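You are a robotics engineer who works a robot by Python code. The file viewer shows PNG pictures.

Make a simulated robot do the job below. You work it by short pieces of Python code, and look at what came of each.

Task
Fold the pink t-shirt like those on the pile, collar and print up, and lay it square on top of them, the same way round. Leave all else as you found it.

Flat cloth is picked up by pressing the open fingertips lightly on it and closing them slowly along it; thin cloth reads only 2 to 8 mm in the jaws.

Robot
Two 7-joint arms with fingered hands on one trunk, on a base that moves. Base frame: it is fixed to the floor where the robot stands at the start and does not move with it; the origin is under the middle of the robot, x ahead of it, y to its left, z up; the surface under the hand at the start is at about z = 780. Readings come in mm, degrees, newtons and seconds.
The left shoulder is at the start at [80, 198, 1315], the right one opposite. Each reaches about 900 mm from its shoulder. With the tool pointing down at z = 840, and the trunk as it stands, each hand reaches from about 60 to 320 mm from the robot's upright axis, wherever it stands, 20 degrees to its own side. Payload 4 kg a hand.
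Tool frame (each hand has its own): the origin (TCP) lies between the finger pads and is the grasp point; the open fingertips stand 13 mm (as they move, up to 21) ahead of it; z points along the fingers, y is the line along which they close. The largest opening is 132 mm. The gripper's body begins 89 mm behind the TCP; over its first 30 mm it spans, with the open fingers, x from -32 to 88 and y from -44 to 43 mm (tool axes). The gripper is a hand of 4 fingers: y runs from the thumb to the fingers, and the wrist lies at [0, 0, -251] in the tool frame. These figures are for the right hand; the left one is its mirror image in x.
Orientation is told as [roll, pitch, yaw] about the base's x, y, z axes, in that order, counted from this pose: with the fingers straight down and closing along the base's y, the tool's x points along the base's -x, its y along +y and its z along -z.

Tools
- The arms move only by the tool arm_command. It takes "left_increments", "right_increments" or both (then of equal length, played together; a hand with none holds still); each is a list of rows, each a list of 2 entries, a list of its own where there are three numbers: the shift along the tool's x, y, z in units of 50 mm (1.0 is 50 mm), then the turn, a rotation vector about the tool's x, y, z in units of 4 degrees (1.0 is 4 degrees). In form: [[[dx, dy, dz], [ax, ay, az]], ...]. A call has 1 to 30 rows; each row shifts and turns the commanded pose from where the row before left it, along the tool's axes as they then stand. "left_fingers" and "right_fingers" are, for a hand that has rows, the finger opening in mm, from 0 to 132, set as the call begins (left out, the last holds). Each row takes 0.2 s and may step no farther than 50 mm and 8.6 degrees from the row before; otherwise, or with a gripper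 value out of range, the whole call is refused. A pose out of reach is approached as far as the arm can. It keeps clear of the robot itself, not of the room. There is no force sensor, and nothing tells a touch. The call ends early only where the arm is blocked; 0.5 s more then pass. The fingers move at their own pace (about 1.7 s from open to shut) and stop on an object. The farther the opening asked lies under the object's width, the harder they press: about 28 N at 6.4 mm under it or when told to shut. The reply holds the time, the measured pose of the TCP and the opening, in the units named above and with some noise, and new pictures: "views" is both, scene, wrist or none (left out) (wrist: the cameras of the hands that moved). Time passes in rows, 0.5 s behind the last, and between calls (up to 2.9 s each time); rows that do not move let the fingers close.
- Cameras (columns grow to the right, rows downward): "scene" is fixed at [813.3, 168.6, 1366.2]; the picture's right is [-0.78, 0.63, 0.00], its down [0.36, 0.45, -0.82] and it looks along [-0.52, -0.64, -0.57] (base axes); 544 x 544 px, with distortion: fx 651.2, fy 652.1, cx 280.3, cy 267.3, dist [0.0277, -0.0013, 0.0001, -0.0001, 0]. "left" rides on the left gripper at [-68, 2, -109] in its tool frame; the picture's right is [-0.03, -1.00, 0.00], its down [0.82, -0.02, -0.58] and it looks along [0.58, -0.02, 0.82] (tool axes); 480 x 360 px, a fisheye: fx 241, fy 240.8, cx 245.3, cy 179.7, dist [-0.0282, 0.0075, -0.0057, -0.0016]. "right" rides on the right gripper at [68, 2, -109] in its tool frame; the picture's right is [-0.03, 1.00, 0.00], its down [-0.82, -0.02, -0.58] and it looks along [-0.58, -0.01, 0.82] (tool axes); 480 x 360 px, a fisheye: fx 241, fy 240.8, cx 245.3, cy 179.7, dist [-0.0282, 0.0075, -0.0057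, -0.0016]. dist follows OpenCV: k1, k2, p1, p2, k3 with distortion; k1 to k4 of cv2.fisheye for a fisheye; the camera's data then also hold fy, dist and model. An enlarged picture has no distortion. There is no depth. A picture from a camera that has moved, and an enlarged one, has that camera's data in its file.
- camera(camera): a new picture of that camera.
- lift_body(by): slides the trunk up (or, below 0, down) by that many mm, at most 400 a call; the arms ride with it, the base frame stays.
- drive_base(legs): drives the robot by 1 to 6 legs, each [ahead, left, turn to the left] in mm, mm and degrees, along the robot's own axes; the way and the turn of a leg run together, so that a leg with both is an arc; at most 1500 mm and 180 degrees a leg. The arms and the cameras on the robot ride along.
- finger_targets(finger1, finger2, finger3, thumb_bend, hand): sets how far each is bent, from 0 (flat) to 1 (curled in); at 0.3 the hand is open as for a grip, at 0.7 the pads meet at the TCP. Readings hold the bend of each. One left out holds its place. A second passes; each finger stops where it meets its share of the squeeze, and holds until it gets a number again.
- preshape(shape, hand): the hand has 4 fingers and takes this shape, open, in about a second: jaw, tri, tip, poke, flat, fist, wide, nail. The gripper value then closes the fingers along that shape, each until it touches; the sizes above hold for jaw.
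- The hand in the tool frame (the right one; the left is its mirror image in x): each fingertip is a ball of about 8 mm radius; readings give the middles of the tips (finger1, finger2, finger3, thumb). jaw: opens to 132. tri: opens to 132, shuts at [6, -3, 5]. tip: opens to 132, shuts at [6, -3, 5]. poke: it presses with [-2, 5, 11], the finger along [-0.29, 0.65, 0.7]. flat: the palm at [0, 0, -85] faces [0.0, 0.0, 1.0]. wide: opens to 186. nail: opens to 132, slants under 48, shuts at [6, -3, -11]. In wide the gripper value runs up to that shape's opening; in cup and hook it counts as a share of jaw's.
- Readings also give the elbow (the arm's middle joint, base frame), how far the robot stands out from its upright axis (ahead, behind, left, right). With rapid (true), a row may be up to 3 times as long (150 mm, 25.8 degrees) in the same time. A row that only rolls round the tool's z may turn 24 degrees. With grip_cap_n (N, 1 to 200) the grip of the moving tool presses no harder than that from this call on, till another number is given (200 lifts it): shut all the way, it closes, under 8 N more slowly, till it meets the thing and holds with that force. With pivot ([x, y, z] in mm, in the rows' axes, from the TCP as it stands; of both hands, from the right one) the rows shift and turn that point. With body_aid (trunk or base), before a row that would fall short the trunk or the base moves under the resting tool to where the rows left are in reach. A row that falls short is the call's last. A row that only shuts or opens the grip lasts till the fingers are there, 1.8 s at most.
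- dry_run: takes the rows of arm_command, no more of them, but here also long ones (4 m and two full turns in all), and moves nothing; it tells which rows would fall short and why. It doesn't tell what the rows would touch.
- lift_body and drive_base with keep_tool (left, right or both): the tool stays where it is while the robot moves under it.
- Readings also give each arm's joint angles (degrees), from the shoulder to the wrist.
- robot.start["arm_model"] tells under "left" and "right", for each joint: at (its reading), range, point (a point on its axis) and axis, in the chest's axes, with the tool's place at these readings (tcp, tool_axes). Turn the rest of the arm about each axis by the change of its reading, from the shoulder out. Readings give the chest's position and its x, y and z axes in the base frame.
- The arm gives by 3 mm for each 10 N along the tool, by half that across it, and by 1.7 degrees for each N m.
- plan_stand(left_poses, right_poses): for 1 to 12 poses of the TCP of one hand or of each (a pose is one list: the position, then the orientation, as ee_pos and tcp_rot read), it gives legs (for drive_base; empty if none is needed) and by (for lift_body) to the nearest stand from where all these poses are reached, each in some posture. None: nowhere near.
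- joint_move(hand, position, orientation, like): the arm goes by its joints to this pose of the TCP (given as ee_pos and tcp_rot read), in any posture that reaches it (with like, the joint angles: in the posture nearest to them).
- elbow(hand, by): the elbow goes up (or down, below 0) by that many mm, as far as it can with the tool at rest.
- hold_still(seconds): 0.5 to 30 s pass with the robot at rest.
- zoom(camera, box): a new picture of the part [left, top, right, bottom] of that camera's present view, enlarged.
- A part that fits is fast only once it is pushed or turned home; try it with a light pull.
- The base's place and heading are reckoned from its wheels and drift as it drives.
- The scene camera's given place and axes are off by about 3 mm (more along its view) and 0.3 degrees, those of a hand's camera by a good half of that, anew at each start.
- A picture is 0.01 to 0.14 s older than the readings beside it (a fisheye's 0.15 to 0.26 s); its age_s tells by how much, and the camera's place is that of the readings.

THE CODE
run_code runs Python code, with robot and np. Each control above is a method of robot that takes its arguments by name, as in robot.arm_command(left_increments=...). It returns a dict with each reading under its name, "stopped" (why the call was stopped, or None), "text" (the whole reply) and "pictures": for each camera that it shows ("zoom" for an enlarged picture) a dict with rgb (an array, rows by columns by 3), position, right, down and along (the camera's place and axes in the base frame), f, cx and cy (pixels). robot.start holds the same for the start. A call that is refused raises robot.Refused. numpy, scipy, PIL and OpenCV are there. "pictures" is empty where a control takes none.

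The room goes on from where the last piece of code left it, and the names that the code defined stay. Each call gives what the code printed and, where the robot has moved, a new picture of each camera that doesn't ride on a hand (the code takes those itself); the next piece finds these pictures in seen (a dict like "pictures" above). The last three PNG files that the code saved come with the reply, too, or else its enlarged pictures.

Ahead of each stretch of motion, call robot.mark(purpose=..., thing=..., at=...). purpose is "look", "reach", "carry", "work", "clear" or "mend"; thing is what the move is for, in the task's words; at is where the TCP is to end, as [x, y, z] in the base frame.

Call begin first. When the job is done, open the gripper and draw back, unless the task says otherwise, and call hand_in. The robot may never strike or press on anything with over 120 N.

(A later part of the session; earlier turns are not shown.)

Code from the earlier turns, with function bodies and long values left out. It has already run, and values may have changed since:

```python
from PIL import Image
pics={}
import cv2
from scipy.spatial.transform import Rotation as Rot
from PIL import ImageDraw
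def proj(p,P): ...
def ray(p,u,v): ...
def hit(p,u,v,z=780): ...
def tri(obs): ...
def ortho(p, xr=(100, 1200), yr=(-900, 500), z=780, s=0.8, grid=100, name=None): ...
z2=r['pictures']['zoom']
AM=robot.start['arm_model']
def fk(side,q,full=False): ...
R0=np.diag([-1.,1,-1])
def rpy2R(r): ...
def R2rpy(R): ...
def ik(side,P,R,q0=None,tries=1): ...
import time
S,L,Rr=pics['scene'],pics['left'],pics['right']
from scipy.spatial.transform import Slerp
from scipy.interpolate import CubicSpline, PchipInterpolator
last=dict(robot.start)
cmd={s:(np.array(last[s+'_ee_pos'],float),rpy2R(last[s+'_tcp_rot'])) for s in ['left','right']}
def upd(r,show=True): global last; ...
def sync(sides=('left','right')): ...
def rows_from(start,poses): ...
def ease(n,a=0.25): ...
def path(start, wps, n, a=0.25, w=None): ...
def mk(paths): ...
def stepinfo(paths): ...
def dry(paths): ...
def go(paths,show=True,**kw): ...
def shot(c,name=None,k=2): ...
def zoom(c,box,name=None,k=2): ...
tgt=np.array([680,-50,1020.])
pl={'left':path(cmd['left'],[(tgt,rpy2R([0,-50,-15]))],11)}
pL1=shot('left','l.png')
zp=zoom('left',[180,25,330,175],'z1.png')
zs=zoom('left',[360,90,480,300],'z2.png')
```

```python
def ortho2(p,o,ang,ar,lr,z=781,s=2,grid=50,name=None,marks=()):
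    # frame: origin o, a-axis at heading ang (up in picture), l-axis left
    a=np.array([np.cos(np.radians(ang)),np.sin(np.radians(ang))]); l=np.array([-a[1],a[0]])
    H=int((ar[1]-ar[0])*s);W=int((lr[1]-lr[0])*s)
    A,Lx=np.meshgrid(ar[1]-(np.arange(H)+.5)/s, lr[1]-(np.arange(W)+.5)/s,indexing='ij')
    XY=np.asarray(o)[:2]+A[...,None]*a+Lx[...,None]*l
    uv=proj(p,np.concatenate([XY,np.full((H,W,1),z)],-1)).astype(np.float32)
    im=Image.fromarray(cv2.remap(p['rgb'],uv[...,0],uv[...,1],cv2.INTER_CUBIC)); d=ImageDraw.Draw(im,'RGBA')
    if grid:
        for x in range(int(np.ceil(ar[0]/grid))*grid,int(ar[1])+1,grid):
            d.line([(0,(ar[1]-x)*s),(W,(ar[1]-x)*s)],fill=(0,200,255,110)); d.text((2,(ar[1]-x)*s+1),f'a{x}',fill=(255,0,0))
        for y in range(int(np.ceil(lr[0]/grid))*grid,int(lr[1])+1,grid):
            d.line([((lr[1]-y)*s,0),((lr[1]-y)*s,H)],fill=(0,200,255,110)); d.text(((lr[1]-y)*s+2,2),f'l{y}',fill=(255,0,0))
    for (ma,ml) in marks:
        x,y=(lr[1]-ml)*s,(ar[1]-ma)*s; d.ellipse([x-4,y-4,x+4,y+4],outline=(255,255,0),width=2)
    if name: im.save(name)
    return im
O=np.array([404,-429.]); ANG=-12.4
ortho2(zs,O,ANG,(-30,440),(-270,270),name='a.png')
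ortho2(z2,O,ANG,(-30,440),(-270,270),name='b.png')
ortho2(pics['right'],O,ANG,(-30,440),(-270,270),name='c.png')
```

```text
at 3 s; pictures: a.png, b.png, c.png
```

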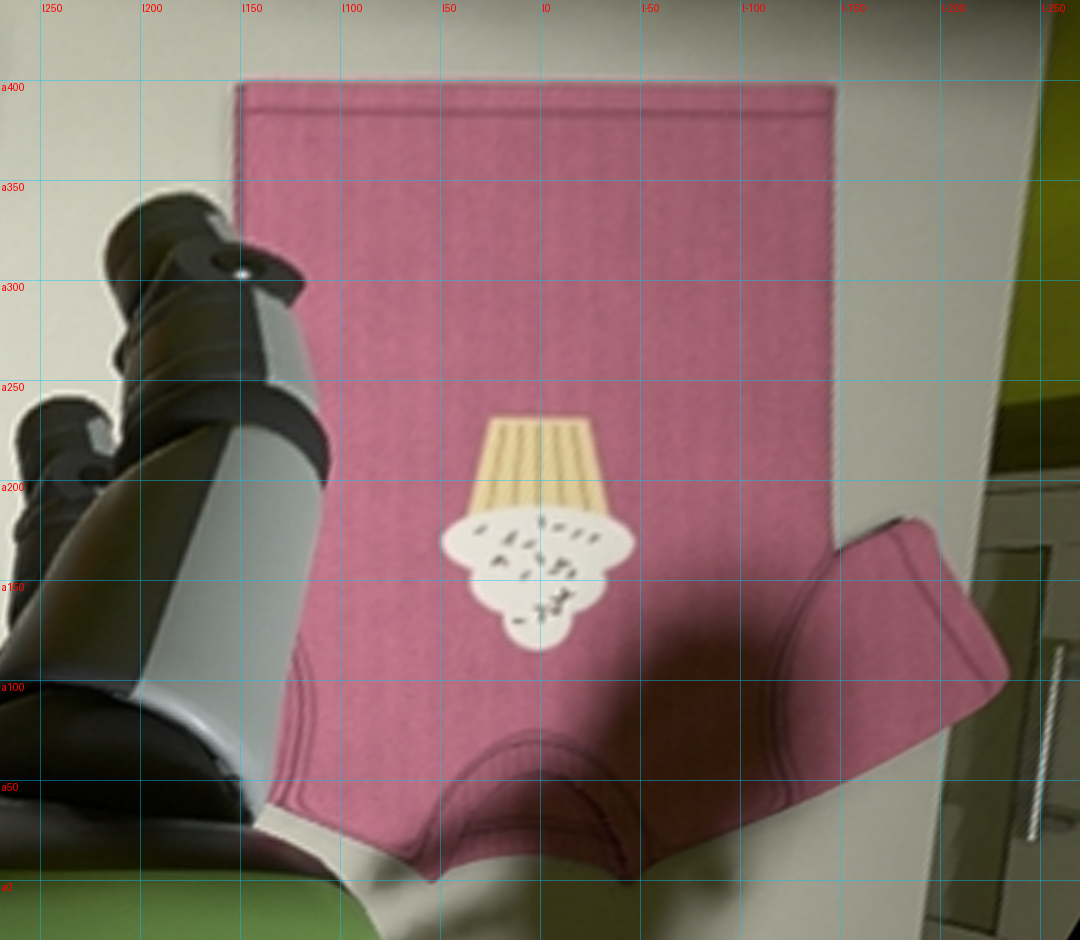

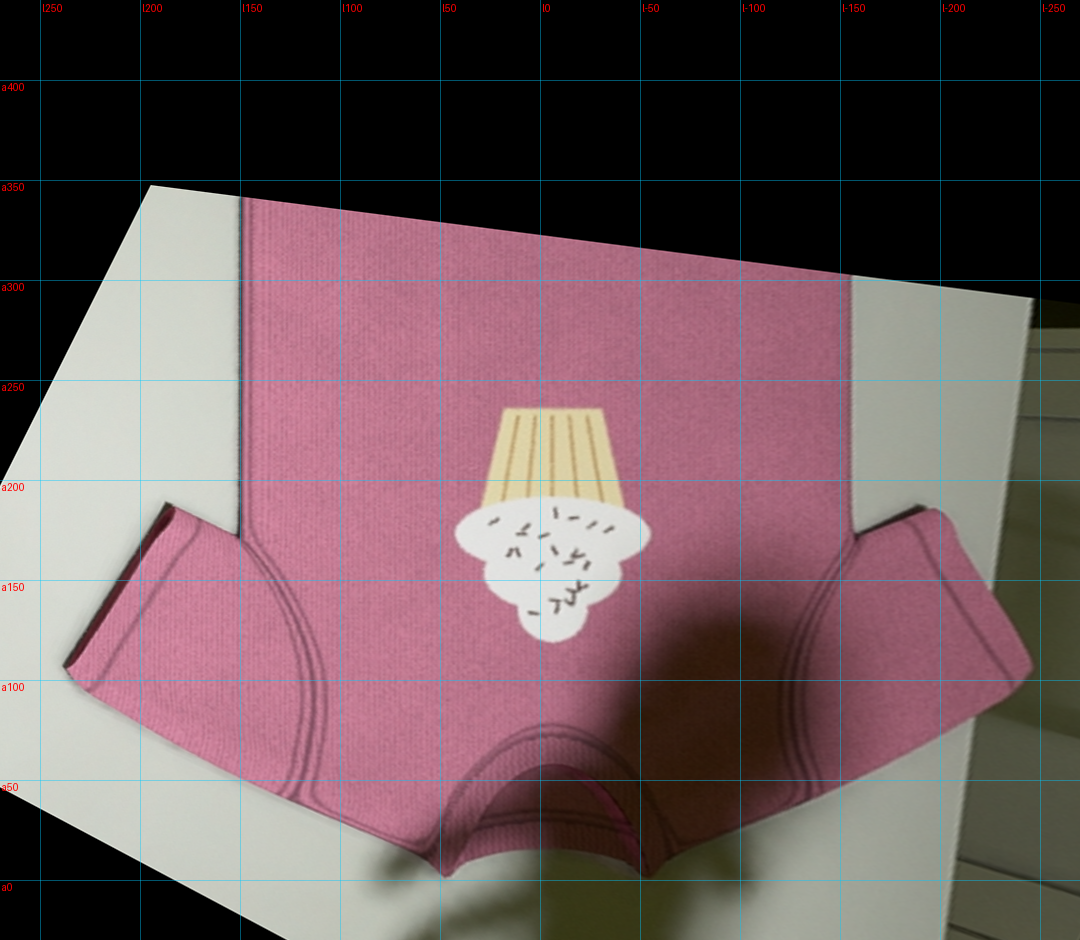

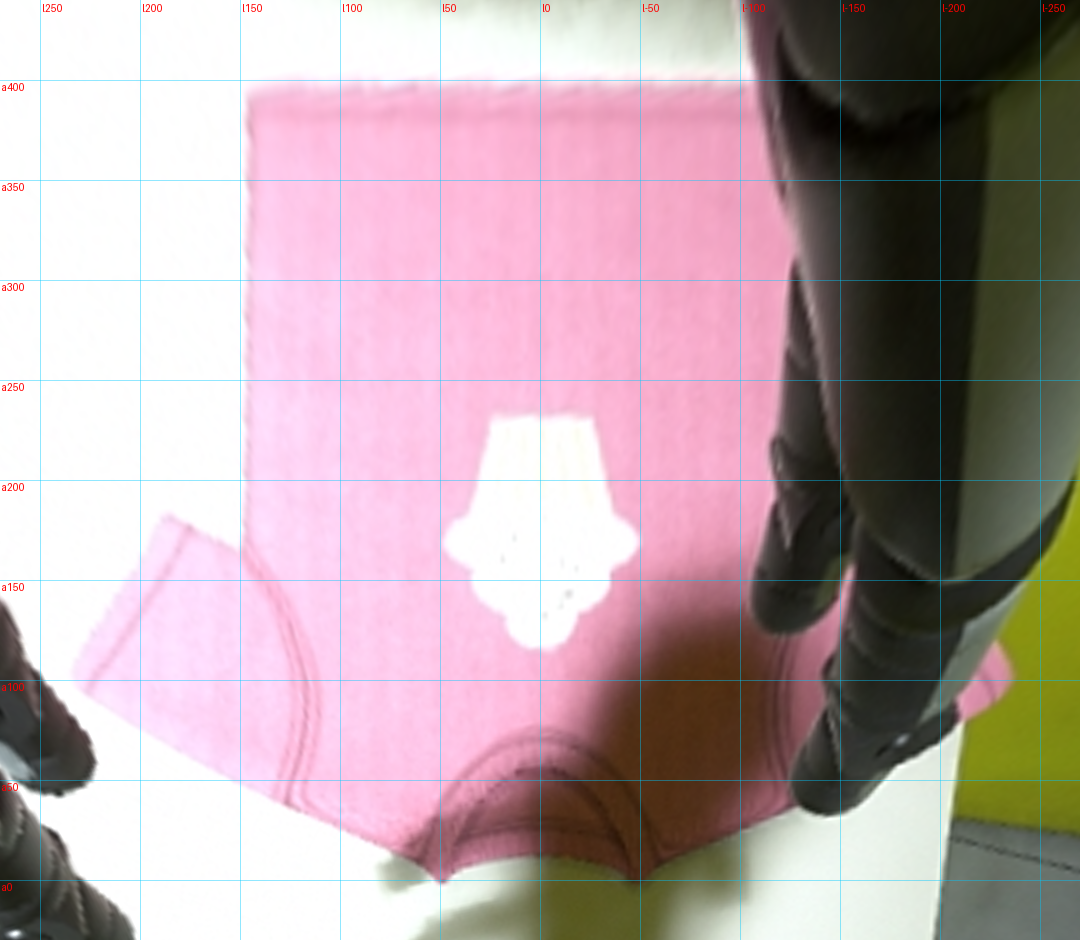

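```python
for uv in [(388,322),(526,322),(418,328),(490,328)]: print(np.round(hit(L,uv[0]/2,uv[1]/2,250)))
# column edges higher up: intersect with plane x=const
def hitx(p,u,v,x):
    d=ray(p,u,v);o=p['position'];return o+d*(x-o[0])/d[0]
x0=hit(L,388/2,322/2,250)[0]
for uv in [(322,590),(543,590),(370,595),(488,595)]: print(np.round(hitx(L,uv[0]/2,uv[1]/2,x0)))
# table edge
E=[hit(Rr,205/2,38/2),hit(Rr,500/2,92/2),hit(Rr,800/2,245/2),hit(L,500/2,108/2),hit(L,200/2,31/2)]
print(np.round(E)); E=np.array(E); c=np.polyfit(E[:,1],E[:,0],1); print(c,np.degrees(np.arctan(c[0])))
TH=-20.0
def Rz(d): return Rot.from_euler('z',d,degrees=True).as_matrix()
def T2B(u,v,z=0): return Rz(TH)@np.array([u,v,z],float)
def B2T(P): return Rz(-TH)@np.asarray(P,float)
print([np.round(B2T(e)) for e in E])
```

```text
[-65. 143. 250.]
[ -59. -146.  250.]
[-79.  79. 250.]
[-75. -72. 250.]
[-65. 128. 859.]
[ -65. -134.  843.]
[-65.  68. 858.]
[-65. -69. 849.]
[[ 240. -580.  780.]
 [ 310. -383.  780.]
 [ 406. -146.  780.]
 [ 422.  -66.  780.]
 [ 503.  150.  780.]]
[3.62532169e-01 4.50368049e+02] 19.927209720116046
[array([ 423., -463.,  780.]), array([ 422., -254.,  780.]), array([431.,   2., 780.]), array([419.,  83., 780.]), array([422., 313., 780.])]
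at 3 s; pictures: none, as the robot has not moved
```

```python
def frame(o,ang):
    R=Rz(ang); o=np.r_[np.asarray(o,float)[:2],0]
    return lambda a,l,z: o+R@np.array([a,l,z],float)
def ori(ang,roll=0,pitch=0): return Rz(ang)@Rot.from_euler('xy',[roll,pitch],degrees=True).as_matrix()@R0
def toChest(stand,cz,P,R):
    x,y,h=stand; Q=Rz(-h); return Q@(np.asarray(P)-[x,y,cz]),Q@R
def check(stand,cz,seq,q0=None):
    q={s:(last[s+'_joint angles'] if q0 is None else q0[s]) for s in ['left','right']}
    for name,d in seq:
        out=name.ljust(10); arms={}
        for s,(P,R) in d.items():
            p,r=toChest(stand,cz,P,R); qq,e=ik(s,p,r,q[s])
            if e<2:q[s]=qq
            pp,T,pts=fk(s,qq,True); arms[s]=np.array(pts[1:]+[pp])
            out+=f' {s[0]} xy={np.round(p[:2])} e={e:.0f} q={np.round(qq).astype(int)}'
        if len(arms)==2:
            den=lambda A:np.concatenate([np.linspace(A[i],A[i+1],10) for i in range(len(A)-1)])
            a,b=den(arms['left']),den(arms['right']); out+=f' gap={np.min(np.linalg.norm(a[:,None]-b[None],axis=2)):.0f}'
        print(out)
F1=frame(O,ANG)
BETA=20+TH
O2=T2B(485,-290); F2=frame(O2,BETA)
sB=np.r_[T2B(310,60)[:2],-45+TH]; print(sB)
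aH1,aH2=60,370
seq=[('pre',{'left':(F1(aH2,87,880),ori(ANG)),'right':(F1(aH1,87,880),ori(ANG))}),
('pinch',{'left':(F1(aH2,87,795),ori(ANG)),'right':(F1(aH1,87,795),ori(ANG))}),
('top',{'left':(F2(aH2,270,1140),ori(BETA)),'right':(F2(aH1,270,1140),ori(BETA))}),
('mid',{'left':(F2(aH2,100,970),ori(BETA,10)),'right':(F2(aH1,100,970),ori(BETA,10))}),
('end',{'left':(F2(aH2,-70,805),ori(BETA,25)),'right':(F2(aH1,-70,805),ori(BETA,25))}),
('p2',{'left':(F2(aH2,140,795),ori(BETA)),'right':(F2(100,190,795),ori(BETA))}),
('p2end',{'left':(F2(aH2,40,805),ori(BETA,30)),'right':(F2(100,-16,805),ori(BETA,30))})]
print(ori(0,25)[:,2])
for cz in [1314,1250]:
    print(cz);check(sB,cz,seq)
```

```text
[311.82592104 -49.64468718 -65.        ]
[ 0.          0.42261826 -0.90630779]
1314
pre        l xy=[538. 270.] e=0 q=[  9   0  59  46 131 132 -95] r xy=[350.  24.] e=0 q=[-39 -28  66  73 123 144  19] gap=215
pinch      l xy=[538. 270.] e=0 q=[  9   3  45  45 142 115 -84] r xy=[350.  24.] e=0 q=[-39 -24  51  72 137 124  33] gap=215
top        l xy=[283. 326.] e=99 q=[  32  -65   94  111  107  163 -130] r xy=[152.  45.] e=95 q=[-73 -65  94 111 107 163  25] gap=157
mid        l xy=[437. 254.] e=10 q=[   5  -25   94   42  101  163 -106] r xy=[306. -27.] e=14 q=[-29 -53  94  75 116 163 -14] gap=264
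end        l xy=[591. 182.] e=17 q=[ -6  65 -12  19 135 112 -55] r xy=[460. -99.] e=0 q=[ -6   7  48  33 139 141 -21] gap=295
p2         l xy=[401. 271.] e=0 q=[ 13 -30  56  73 137 123 -80] r xy=[241.  47.] e=0 q=[-56 -33  47  87 135 127  36] gap=183
p2end      l xy=[491. 228.] e=0 q=[ -3  24  32  25 113 142 -79] r xy=[428. -40.] e=0 q=[-13   7  43  39 140 147 -18] gap=267
1250
pre        l xy=[538. 270.] e=0 q=[   9   -1   71   40  124  143 -102] r xy=[350.  24.] e=0 q=[-39 -31  79  70 107 163   3] gap=215
pinch      l xy=[538. 270.] e=0 q=[  9  -1  58  44 135 127 -91] r xy=[350.  24.] e=0 q=[-39 -25  57  77 124 142  21] gap=215
top        l xy=[283. 326.] e=131 q=[  32  -65   94  120  106  163 -130] r xy=[152.  45.] e=128 q=[-73 -65  94 119 107 163  25] gap=152
mid        l xy=[437. 254.] e=52 q=[   5  -29   94   55  100  163 -107] r xy=[306. -27.] e=50 q=[-29 -60  94  90 117 163 -13] gap=265
end        l xy=[591. 182.] e=2 q=[ -6  70 -12  19 128 125 -63] r xy=[460. -99.] e=0 q=[ -6   2  63  29 128 155 -31] gap=293
p2         l xy=[401. 271.] e=156 q=[ 13  79 -25   3 143 113 -74] r xy=[241.  47.] e=0 q=[-56 -36  57  90 123 144  24] gap=253
p2end      l xy=[491. 228.] e=37 q=[ -2  83 -25   3 128 120 -61] r xy=[428. -40.] e=0 q=[-13   1  62  31 130 160 -27] gap=272
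at 3 s; pictures: none, as the robot has not moved
```

```python
_M={s:dict(ax=[np.array(a)/np.linalg.norm(a) for a in AM[s]['axis']],pt=[np.array(p) for p in AM[s]['point']],at=np.array(AM[s]['at']),lo=np.array(AM[s]['range'])[:,0],hi=np.array(AM[s]['range'])[:,1],tcp=np.array(AM[s]['tcp']),T=np.array(AM[s]['tool_axes']).T) for s in AM}
for s,m in _M.items():
    m['K']=[np.array([[0,-a[2],a[1]],[a[2],0,-a[0]],[-a[1],a[0],0]]) for a in m['ax']]; m['KK']=[K@K for K in m['K']]
def fkj(s,q):
    m=_M[s];R=np.eye(3);t=np.zeros(3);pts=np.zeros((7,3));axs=np.zeros((7,3));th=np.radians(q-m['at'])
    for i in range(7):
        p=m['pt'][i];pts[i]=R@p+t;axs[i]=R@m['ax'][i]
        Ri=np.eye(3)+np.sin(th[i])*m['K'][i]+(1-np.cos(th[i]))*m['KK'][i];t=R@(p-Ri@p)+t;R=R@Ri
    P=R@m['tcp']+t
    return P,R@m['T'],np.vstack([np.cross(axs,P-pts).T,200*axs.T])*np.pi/180
def ik(s,P,R,q0=None,tries=2):
    m=_M[s];best=None
    for k in range(tries):
        q=np.array(m['at'] if (q0 is None) else q0,float)
        if k==1: q=np.array([q[0],-10,55,55,135,115,q[6]])
        lo,hi=m['lo']+1,m['hi']-1
        for it in range(60):
            p,T,J=fkj(s,q); e=np.r_[P-p,200*cv2.Rodrigues(R@T.T)[0].ravel()]
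            if np.linalg.norm(e)<.3:break
            free=np.ones(7,bool)
            for _ in range(3):
                Jf=J*free; dq=Jf.T@np.linalg.solve(Jf@Jf.T+0.05*np.eye(6),e)
                bad=((q>=hi-1e-6)&(dq>0))|((q<=lo+1e-6)&(dq<0))
                if not (bad&free).any():break
                free&=~bad
            dq*=min(1,12/np.abs(dq).max()); q=np.clip(q+dq,lo,hi)
        en=np.linalg.norm(e)
        if best is None or en<best[1]:best=(q,en)
        if en<1:break
    return best
t0=time.time()
for tilt in [-20,0,15,30,45]:
    print('tilt fwd',tilt)
    for dz in [-150,-200,-250,-300,-350,-400,-450,-520,-600]:
        row='';q=None
        for x in range(250,801,50):
            R=Rot.from_euler('y',-tilt,degrees=True).as_matrix()@ori(90)
            qq,e=ik('right',np.array([x,-155,dz]),R,q if q is not None else [0,-10,55,55,135,115,-60])
            if e<2:q=qq
            row+=f' {x}' if e<2 else '  - '
        print(dz,row)
print(time.time()-t0)
```

```text
tilt fwd -20
-150   -   -   -   -   -   -   -   -   -   -   -   - 
-200   -   -   -   -   -   -   -   -   -   -   -   - 
-250   -   -   -   -   -   -   -   -   -   -   -   - 
-300   -   -   -   -   -   -   -  600  -   -   -   - 
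-350   -   -   -   -   -  500 550 600  -   -   -   - 
-400   -   -   -   -  450 500 550 600  -   -   -   - 
-450  250 300 350 400 450 500 550 600  -   -   -   - 
-520  250 300 350 400 450 500 550  -   -   -   -   - 
-600  250 300 350 400 450 500  -   -   -   -   -   - 
tilt fwd 0
-150   -   -   -   -   -   -   -   -  650 700  -   - 
-200   -   -   -   -   -   -   -  600 650 700  -   - 
-250   -   -   -   -   -   -  550 600 650 700  -   - 
-300   -   -   -   -   -  500 550 600 650 700  -   - 
-350   -   -  350 400 450 500 550 600 650 700  -   - 
-400  250 300 350 400 450 500 550 600 650 700  -   - 
-450  250 300 350 400 450 500 550 600 650  -   -   - 
-520  250 300 350 400 450 500 550 600 650  -   -   - 
-600  250 300 350 400 450 500 550 600  -   -   -   - 
tilt fwd 15
-150   -   -   -   -   -   -   -  600 650 700 750  - 
-200   -   -   -   -   -   -  550 600 650 700 750  - 
-250   -   -   -   -   -  500 550 600 650 700 750  - 
-300   -  300 350 400 450 500 550 600 650 700 750  - 
-350  250 300 350 400 450 500 550 600 650 700 750  - 
-400  250 300 350 400 450 500 550 600 650 700 750  - 
-450  250 300 350 400 450 500 550 600 650 700 750  - 
-520  250 300 350 400 450 500 550 600 650 700  -   - 
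-600  250 300 350 400 450 500 550 600 650  -   -   - 
tilt fwd 30
-150   -   -   -   -   -  500 550 600 650 700 750 800
-200   -   -  350 400 450 500 550 600 650 700 750 800
-250   -  300 350 400 450 500 550 600 650 700 750 800
-300   -  300 350 400 450 500 550 600 650 700 750 800
-350   -  300 350 400 450 500 550 600 650 700 750 800
-400   -  300 350 400 450 500 550 600 650 700 750 800
-450  250 300 350 400 450 500 550 600 650 700 750 800
-520  250 300 350 400 450 500 550 600 650 700 750  - 
-600  250 300 350 400 450 500 550 600 650 700  -   - 
tilt fwd 45
-150   -   -  350 400 450 500 550 600 650 700 750 800
-200   -   -  350 400 450 500 550 600 650 700 750 800
-250   -   -  350 400 450 500 550 600 650 700 750 800
-300   -   -  350 400 450 500 550 600 650 700 750 800
-350   -   -  350 400 450 500 550 600 650 700 750 800
-400  250 300 350 400 450 500 550 600 650 700 750 800
-450  250 300 350 400 450 500 550 600 650 700 750 800
-520  250 300 350 400 450 500 550 600 650 700 750 800
-600  250 300 350 400 450 500 550 600 650 700  -   - 
14.323420763015747
at 3 s; pictures: none, as the robot has not moved
```

```python
def pose(P,R): return [float(x) for x in np.r_[P,R2rpy(R)]]
def seqf(beta,u0,v0,ltop=265,ztop=1100,tt=-35,te=-5,lend=-60):
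    B=beta+TH; F2=frame(T2B(u0,v0),B)
    two=lambda F,l,z,R:{'left':(F(aH2,l,z),R),'right':(F(aH1,l,z),R)}
    return [('pinch',two(F1,87,795,ori(ANG))),('top',two(F2,ltop,ztop,ori(B,tt))),
     ('mid',two(F2,100,950,ori(B,-20))),('end',two(F2,lend,803,ori(B,te))),
     ('p2',{'left':(F2(aH2,140,795),ori(B)),'right':(F2(100,190,795),ori(B))}),
     ('p2end',{'left':(F2(aH2,40,805),ori(B,30)),'right':(F2(100,-16,805),ori(B,30))})]
for args in [(15,490,-260),(20,490,-260),(25,500,-250)]:
    sq=seqf(*args)
    r=robot.plan_stand(left_poses=[pose(*d['left']) for n,d in sq],right_poses=[pose(*d['right']) for n,d in sq])
    print(args,r['text'][:400])
for st in [(300,260,-60),(300,230,-55)]:
    print(st); check(np.r_[T2B(*st[:2])[:2],st[2]+TH],1314,seqf(20,490,-260))
```

```text
(15, 490, -260) legs: None
by: None
(20, 490, -260) legs: None
by: None
(25, 500, -250) legs: None
by: None
(300, 260, -60)
pinch      l xy=[628. 309.] e=0 q=[ 11  38  18  28 149 101 -65] r xy=[510.  22.] e=0 q=[-27  14  27  56 140 119   9] gap=259
top        l xy=[349. 315.] e=0 q=[  48  -60   88  111  148  153 -102] r xy=[295.  10.] e=12 q=[-72 -58  94  98  65 163 -17] gap=172
mid        l xy=[511. 286.] e=0 q=[ 16 -20  63  78 142 129 -70] r xy=[457. -19.] e=0 q=[-33 -19  58  85 113 139 -16] gap=285
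end        l xy=[669. 259.] e=0 q=[  6  43  14  26 154  93 -44] r xy=[615. -47.] e=0 q=[-17  29  19  43 145 105  -6] gap=298
p2         l xy=[472. 293.] e=0 q=[ 14 -13  53  57 139 120 -64] r xy=[376.  36.] e=0 q=[-38 -12  39  76 134 128   2] gap=228
p2end      l xy=[570. 276.] e=25 q=[  5  58  -6  25 129 126 -58] r xy=[578.   0.] e=43 q=[-16  57  -6  28 152 122 -15] gap=273
(300, 230, -55)
pinch      l xy=[628. 270.] e=0 q=[  7  34  21  30 148 102 -67] r xy=[486.  -5.] e=0 q=[-25   5  31  63 137 123  10] gap=255
top        l xy=[350. 301.] e=0 q=[  46  -62   89  111  148  155 -106] r xy=[270.   1.] e=26 q=[-77 -65  94 102  64 163  -8] gap=165
mid        l xy=[510. 258.] e=0 q=[ 13 -21  63  80 142 130 -72] r xy=[429. -42.] e=0 q=[-33 -27  61  90 109 142 -14] gap=282
end        l xy=[664. 216.] e=0 q=[  2  39  17  29 153  95 -46] r xy=[584. -83.] e=0 q=[-14  17  26  53 141 112  -8] gap=296
p2         l xy=[471. 268.] e=0 q=[ 10 -14  52  60 138 121 -67] r xy=[353.  20.] e=0 q=[-38 -18  39  82 133 130   6] gap=223
p2end      l xy=[567. 242.] e=21 q=[  1  57  -6  25 128 127 -60] r xy=[552. -33.] e=20 q=[-12  56  -6  27 150 125 -15] gap=272
at 3 s; pictures: scene
```

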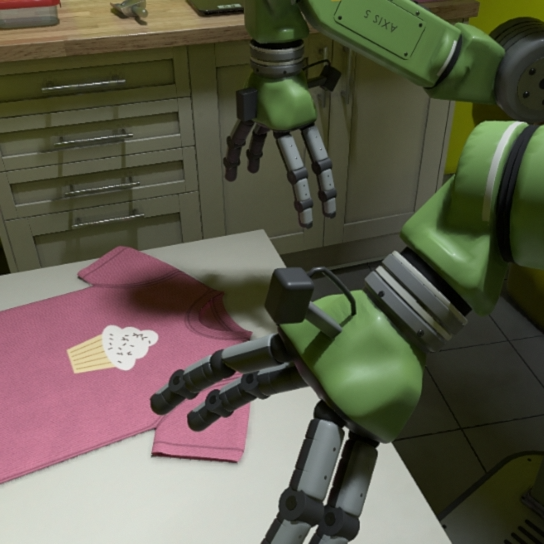

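```python
ims=[ortho2(p,(0,0),TH,(-900,1300),(-1700,900),z=0,s=0.42,grid=200,name=f'f{i}.png') for i,p in enumerate([S,L,Rr])]
print('wall line',[np.round(B2T(hit(pL1,u/2,v/2))) for u,v in [(290,70),(520,72),(700,103),(938,198)]])
```

```text
wall line [array([1044.,  467.,  780.]), array([1040.,  190.,  780.]), array([1042.,  -22.,  780.]), array([1042., -473.,  780.])]
at 3 s; pictures: f0.png, f1.png, f2.png
```

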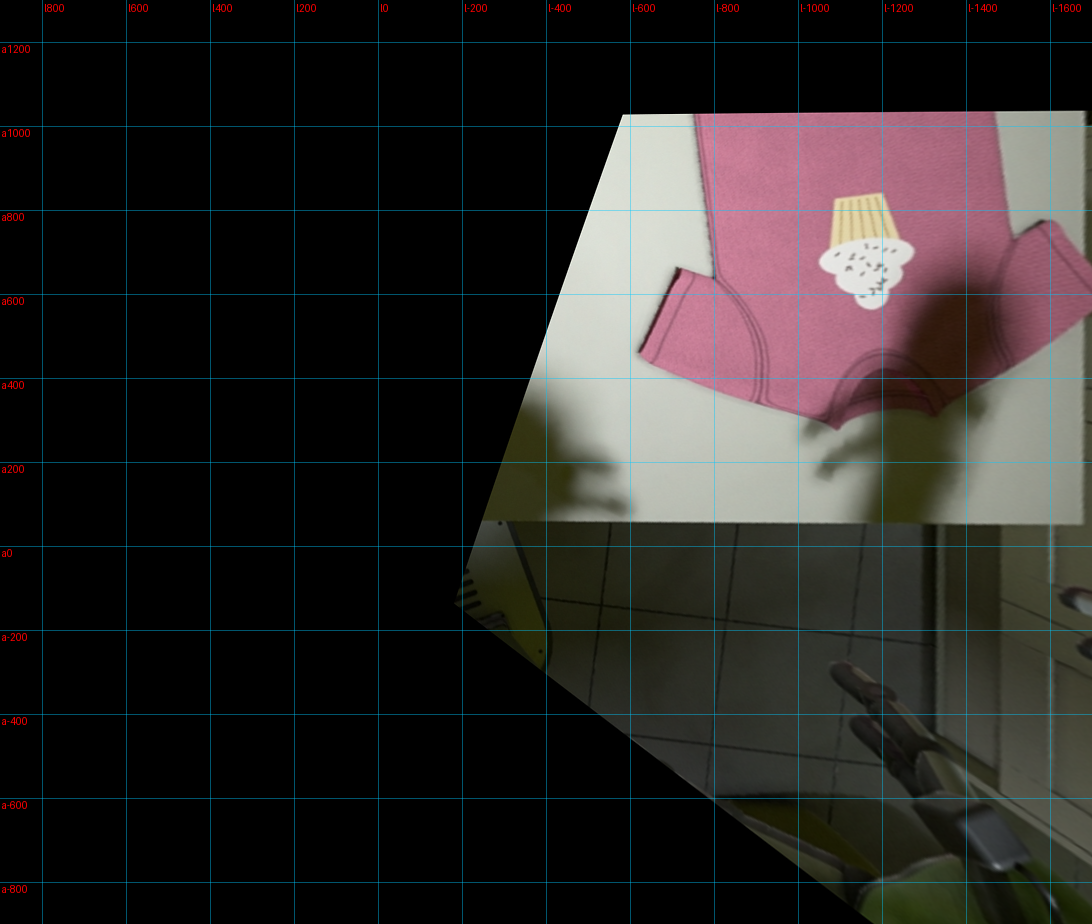

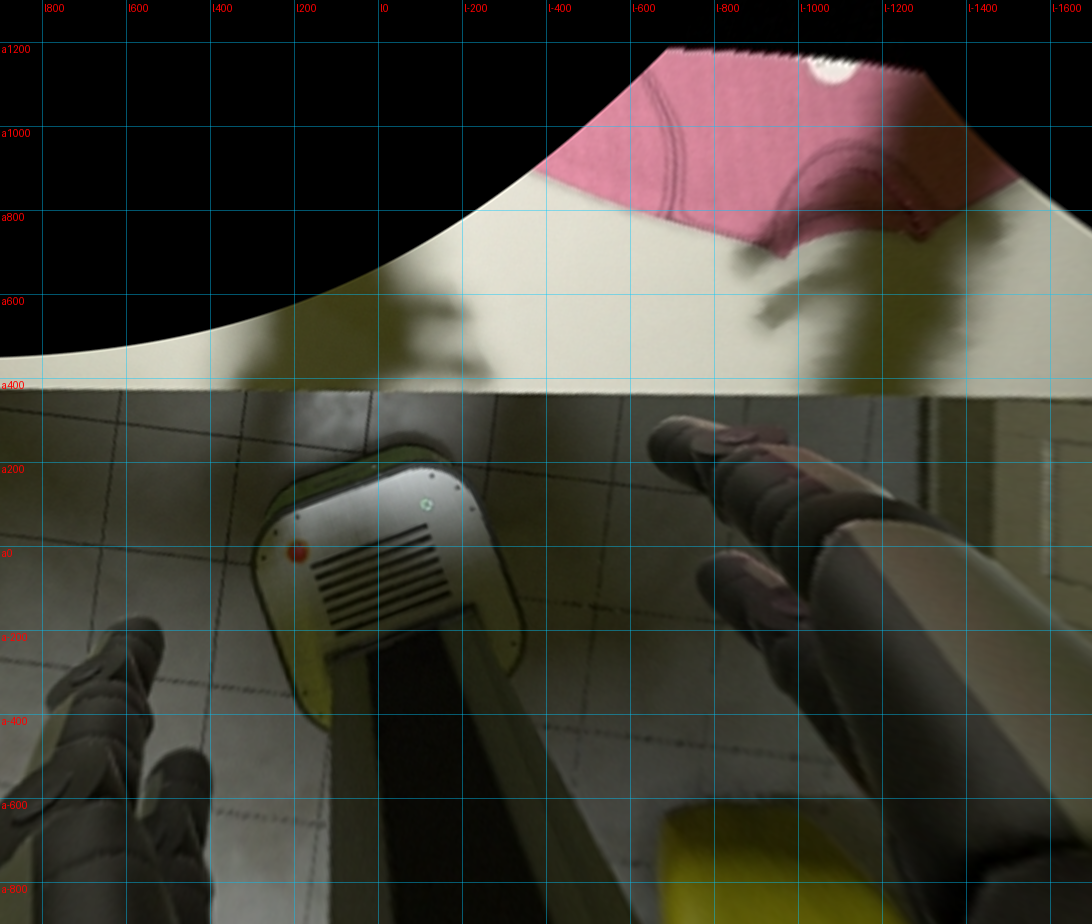

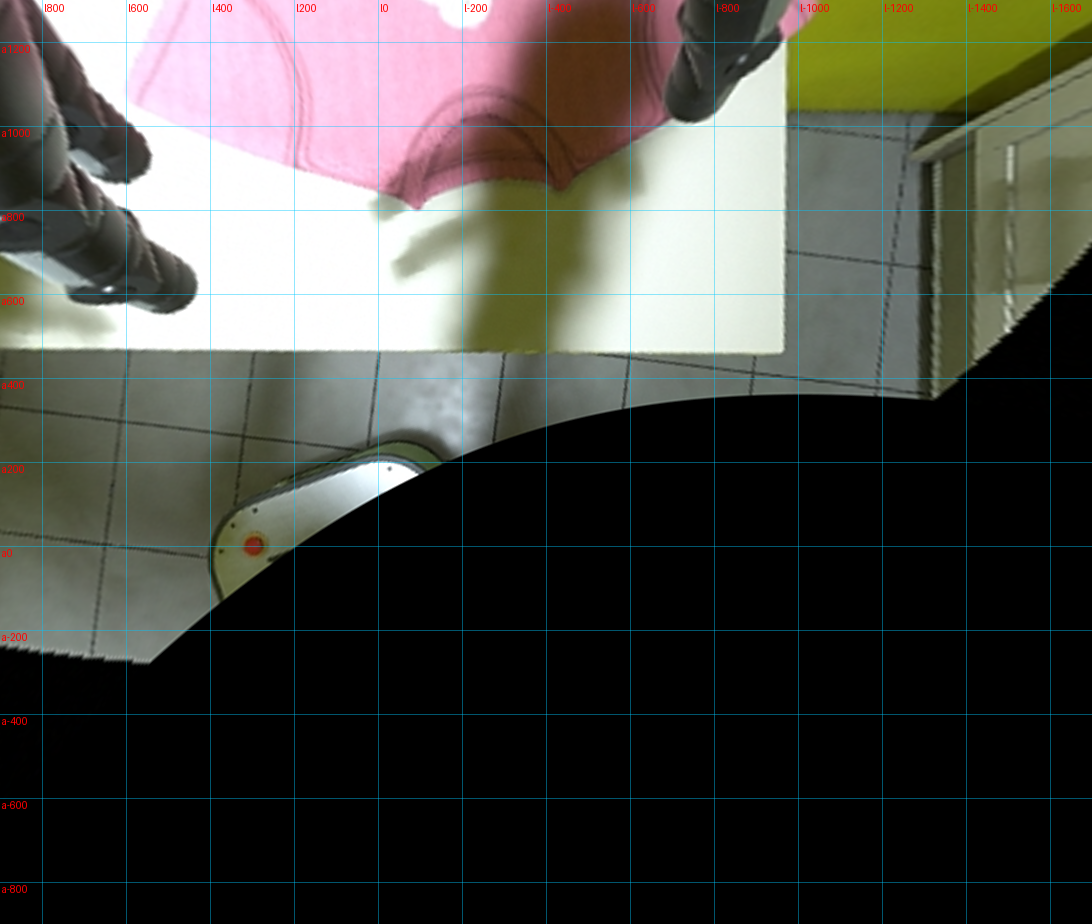

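```python
pl={'left':path(cmd['left'],[(np.array([435,50,950.]),ori(97.6))],17,a=0.15),
    'right':path(cmd['right'],[(np.array([470,-225,950.]),ori(97.6))],17,a=0.15)}
dry(pl)
# check whole job from stand at the right end
sE=np.r_[T2B(630,-780)[:2],90+TH]
def seqE(u0,vc,beta=0):
    B=beta+TH; F2=frame(T2B(u0,vc),B); Y=B+180
    two=lambda F,l,z,R:{'left':(F(aH1,l,z),R),'right':(F(aH2,l,z),R)}
    return [('pinch',two(F1,-87,795,ori(ANG+180))),('top',two(F2,-265,1100,ori(Y,-35))),('mid',two(F2,-100,950,ori(Y,-20))),('end',two(F2,60,803,ori(Y,-10))),
     ('p2',{'right':(F2(aH2,-140,795),ori(Y)),'left':(F2(100,-190,795),ori(Y))}),
     ('p2end',{'right':(F2(aH2,-40,805),ori(Y,10)),'left':(F2(100,16,805),ori(Y,0))})]
check(sE,1314,seqE(370,-170),q0={'left':[-20,-10,60,60,135,125,-20],'right':[10,-10,60,60,135,125,-70]})
```

```text
left_increments 17 max step 18.3 deg 8.0
right_increments 17 max step 13.3 deg 6.5
every row is in reach
left fingertips at the last pose, as now bent (base frame): [[359.0, 60.0, 946.0], [364.0, 24.0, 946.0], [510.0, 44.0, 946.0], [506.0, 79.0, 946.0]]
right fingertips at the last pose, as now bent (base frame): [[397.0, -252.0, 946.0], [392.0, -216.0, 946.0], [539.0, -196.0, 946.0], [544.0, -232.0, 946.0]]
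pinch      l xy=[437.  33.] e=0 q=[-25 -15  52  61 138 121  -9] r xy=[ 478. -275.] e=0 q=[ 11 -12  51  58 139 121 -60] gap=294
top        l xy=[345. 200.] e=0 q=[  1 -65  74 134 127 139 -53] r xy=[ 345. -110.] e=0 q=[-35 -65  81 125 104 142 -32] gap=310
mid        l xy=[510. 200.] e=0 q=[  0 -25  65  81 135 127 -45] r xy=[ 510. -110.] e=0 q=[-14 -22  64  79 130 127 -33] gap=310
end        l xy=[670. 200.] e=0 q=[  0  31  23  33 153  92 -28] r xy=[ 670. -110.] e=0 q=[ -9  34  20  32 152  91 -18] gap=310
p2         r xy=[ 470. -110.] e=0 q=[-12 -13  51  60 139 121 -29] l xy=[420. 160.] e=0 q=[ -6 -27  56  70 138 123 -36] gap=275
p2end      r xy=[ 570. -110.] e=0 q=[ -9  28  30  28 142 119 -31] l xy=[626. 160.] e=0 q=[ -4  31  26  30 147 105 -29] gap=270
at 3 s; pictures: scene
```

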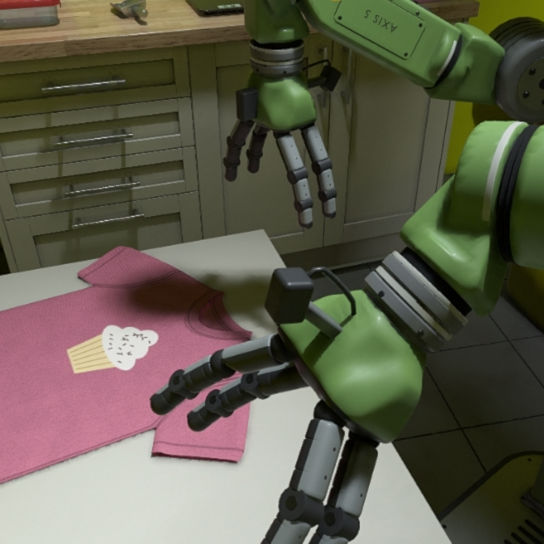

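```python
robot.mark(purpose='reach',thing='the pink t-shirt',at=[float(x) for x in F1(aH2,-87,950)])
go(pl)
pL2=shot('left','l.png'); pR2=shot('right','r.png')
```

```text
t 7.3 stopped None
  left [433.6, 52.1, 951.7] [-0.2, -0.2, 97.6] w 132.2 q [-22.4, -21.2, 74.1, 65.6, 104.4, 165.0, -45.4]
  right [468.4, -224.7, 950.9] [0.3, -0.1, 97.7] w 131.9 q [4.0, -25.2, 86.6, 51.5, 119.3, 148.7, -72.3]
  base [-2.2, 1.2, -0.0] chest [2.9, -1.1, 1318.6]
at 7 s; pictures: scene, l.png, r.png
```

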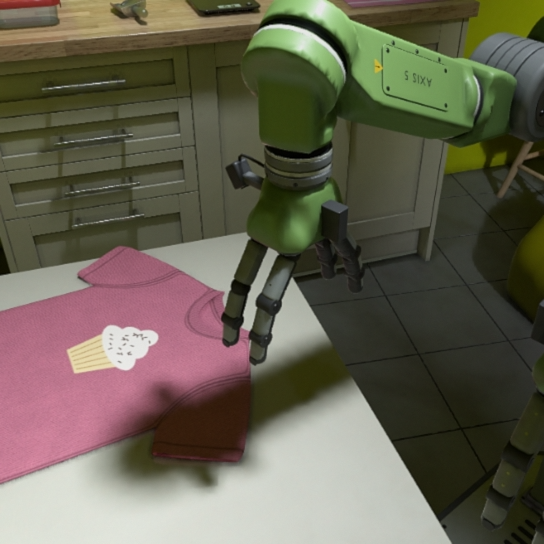

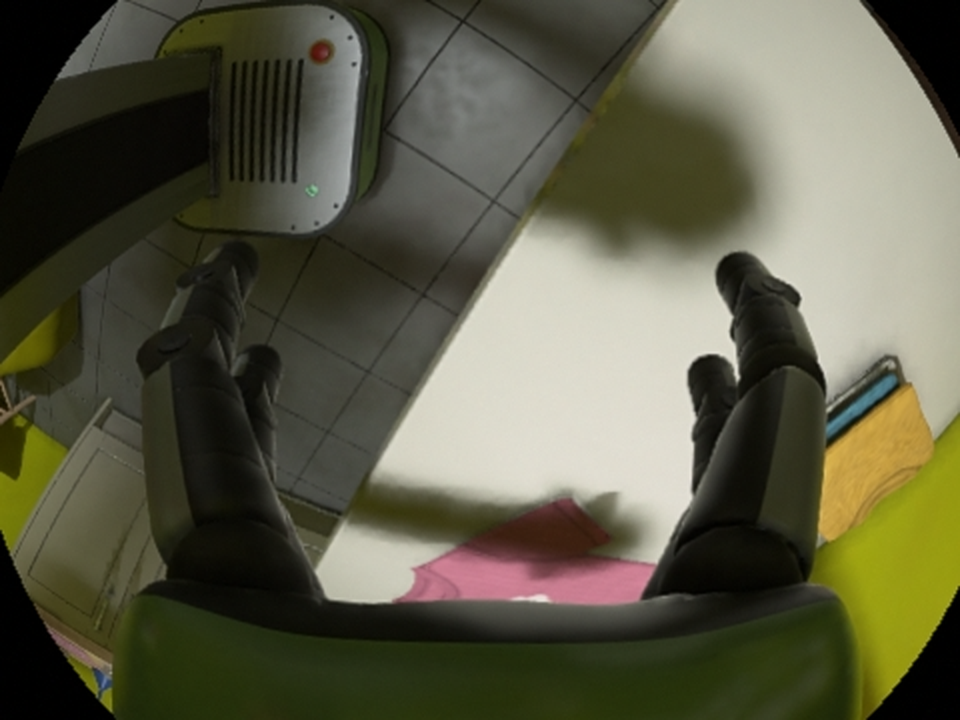

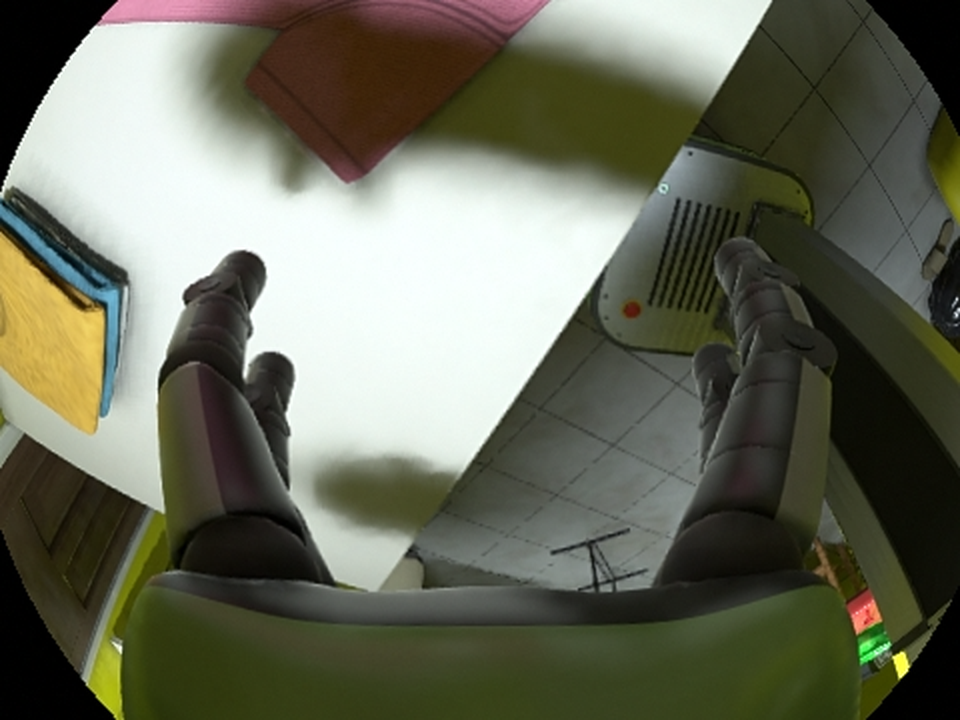

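```python
zR2=zoom('right',[0,110,75,200],'z1.png'); zL2=zoom('left',[400,185,475,255],'z2.png')
print({k:v for k,v in zR2.items() if k in('f','cx','cy')},{k:v for k,v in zL2.items() if k in('f','cx','cy')})
```

```text
{'f': 475.9, 'cx': 895.5, 'cy': 332.4} {'f': 570.7, 'cx': -433.3, 'cy': 82.5}
at 7 s; pictures: z1.png, z2.png
```

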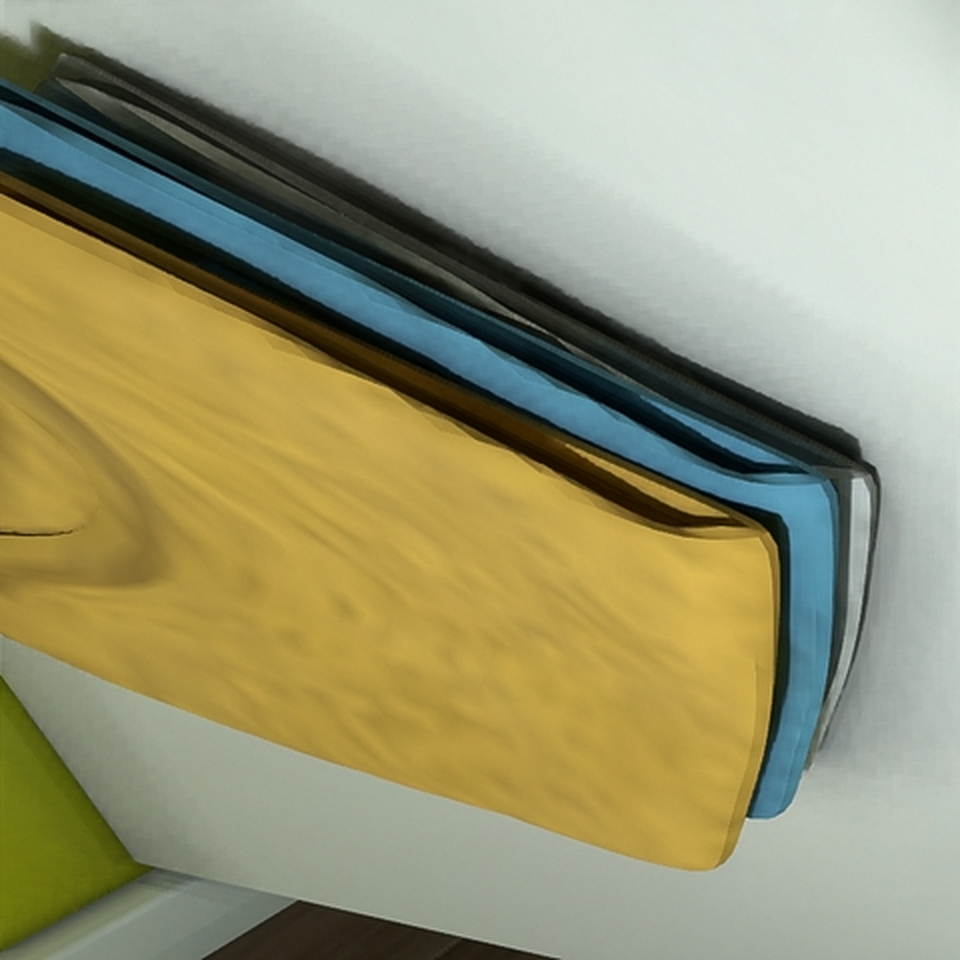

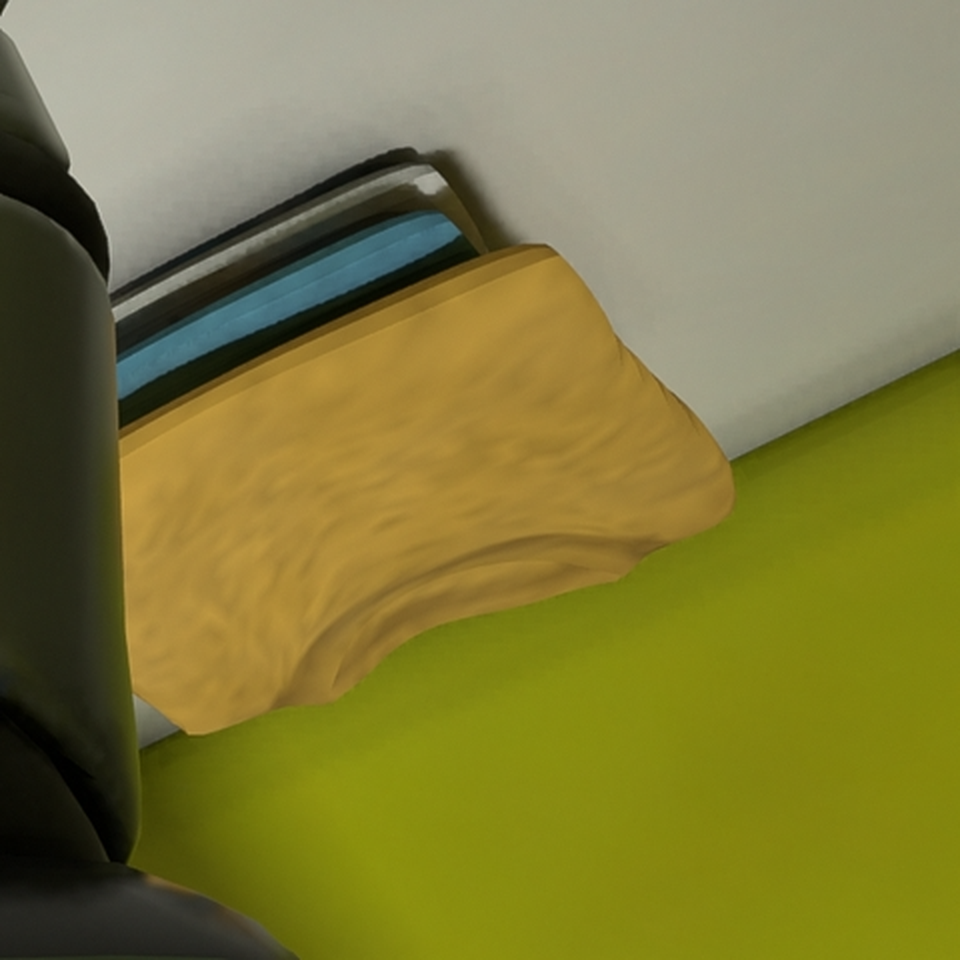

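```python
def T(name,obs):
    X,res=tri([(p,u/2,v/2) for p,u,v in obs]); print(name,np.round(X),'table',np.round(B2T(X)),res); return X
pile={}
pile['nl']=T('near-left',[(zp,128,685),(zR2,718,868),(zL2,548,247)])
pile['nr']=T('near-right',[(zp,660,835),(zR2,770,535)])
pile['fr']=T('far-right',[(zp,810,348),(zL2,190,735)])
pile['cl']=T('collar-left',[(zp,418,199),(zL2,618,580)])
pile['cr']=T('collar-right',[(zp,697,257),(zL2,332,702)])
pile['fl']=T('far-left',[(zp,302,218),(zL2,725,520)])
```

```text
near-left [821.  -7. 829.] table [774. 274. 829.] [array([3.9, 3.5]), array([-2.2, -0. ]), array([ 7.2, -1.9])]
near-right [ 746. -141.  821.] table [749. 122. 821.] [array([-0.9,  1.8]), array([-2.8, -0.7])]
far-right [ 884. -233.  833.] table [910.  84. 833.] [array([4. , 1.3]), array([ 3.9, -1.3])]
collar-left [ 971. -130.  828.] table [957. 210. 828.] [array([4. , 2.2]), array([ 6.3, -0.7])]
collar-right [ 929. -210.  829.] table [945. 120. 829.] [array([3. , 1.2]), array([ 3.5, -0.8])]
far-left [965. -92. 834.] table [938. 244. 834.] [array([5.5, 3.2]), array([ 9.8, -0.9])]
at 7 s; pictures: none, as the robot has not moved
```

```python
PA=-29.5; PO=np.array([865,-118.])
ortho2(zp,PO,PA,(-130,130),(-130,130),z=827,s=4,grid=20,name='a.png')
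```

```text
at 7 s; pictures: a.png
```

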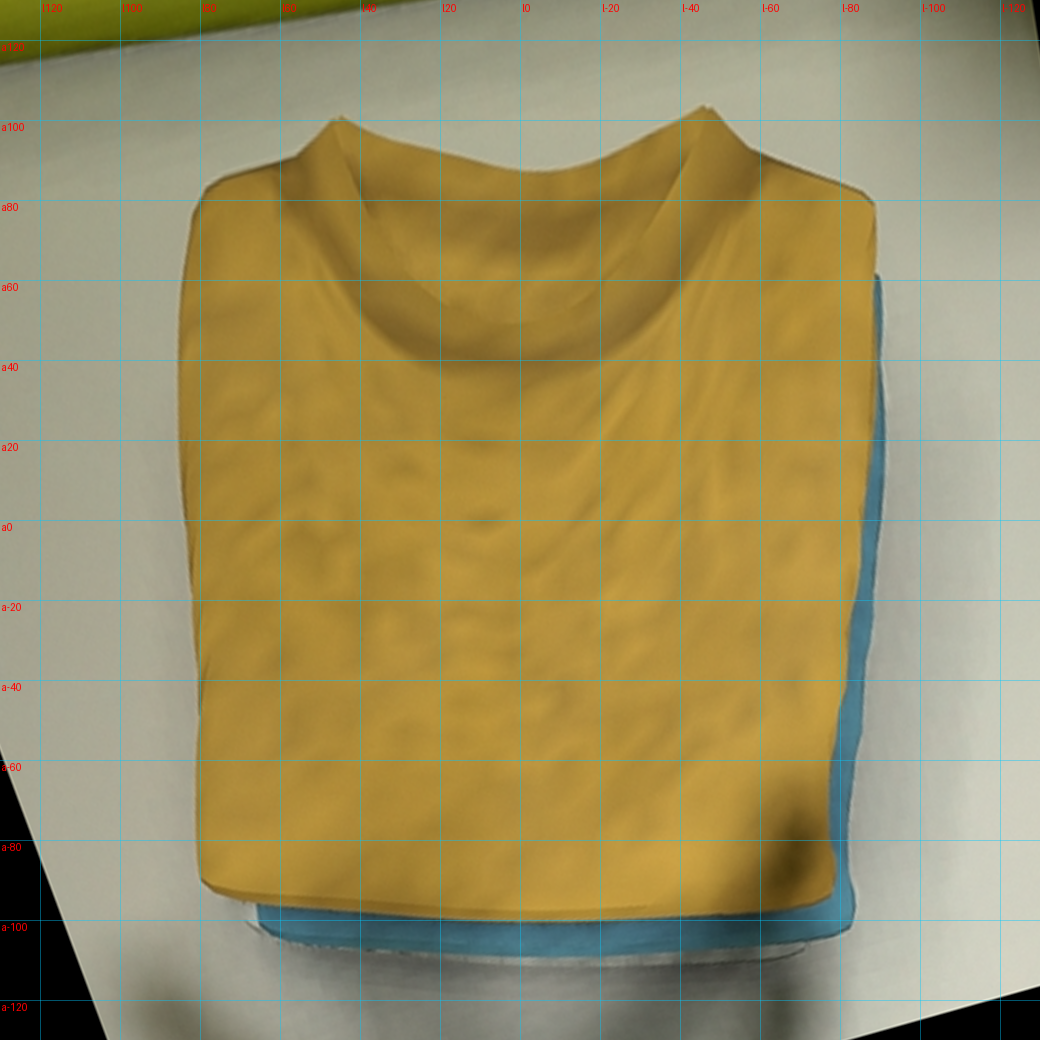

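```python
def leg(a,b):
    th=(b[2]-a[2]+180)%360-180; d=Rz(-a[2])@np.array([b[0]-a[0],b[1]-a[1],0.])
    h=np.radians(th)/2; s=np.sin(h)/h if abs(h)>1e-6 else 1
    v=Rz(-th/2)@d/s
    return [float(v[0]),float(v[1]),float(th)]
def stand(u,v,h): return np.r_[T2B(u,v)[:2],h+TH]
cur=np.array(last['robot x, y, heading'])
w1=stand(200,-790,90); w2=stand(630,-790,90)
legs=[leg(cur,w1),leg(w1,w2)]; print(legs,w2)
robot.mark(purpose='reach',thing='the pink t-shirt',at=[float(x) for x in F1(aH2,-87,950)])
r=upd(robot.drive_base(legs=legs)); sync(); print(r['text'][:300])
pL3=shot('left','l.png'); pR3=shot('right','r.png')
```

```text
[[-565.8414156403579, -659.455523331361, 70.0], [9.821848059375641e-14, -429.99999999999994, 0.0]] [ 321.81043787 -957.82986072   70.        ]
t 14.5 stopped None
  left [397.2, -536.3, 951.0] [-0.3, -0.1, 165.2] w 132.2 q [-22.5, -21.2, 74.1, 65.6, 104.3, 165.0, -45.5]
  right [666.2, -609.6, 950.9] [0.2, 0.0, 165.2] w 131.9 q [4.0, -25.1, 86.4, 51.5, 119.4, 148.6, -72.1]
  base [283.3, -957.8, 67.6] chest [281.5, -955.1, 1318.5]
t: 14.5
left_ee_pos: [397.2, -536.3, 951.0]
left_tcp_rot: [-0.3, -0.1, 165.2]
left_grip_width: 132.2
left_shape: jaw
left_bend: [0.3, 0.3, 0.3, 0.3]
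left_fingertips: [[-18.3, 73.5, 5.2], [17.9, 73.7, 4.6], [17.7, -73.9, 5.1], [-18.2, -74.4, 4.7]]
left_joint angles: [-22.5, -21.2, 74.1, 65.6, 104.3,
at 14 s; pictures: scene, l.png, r.png
```

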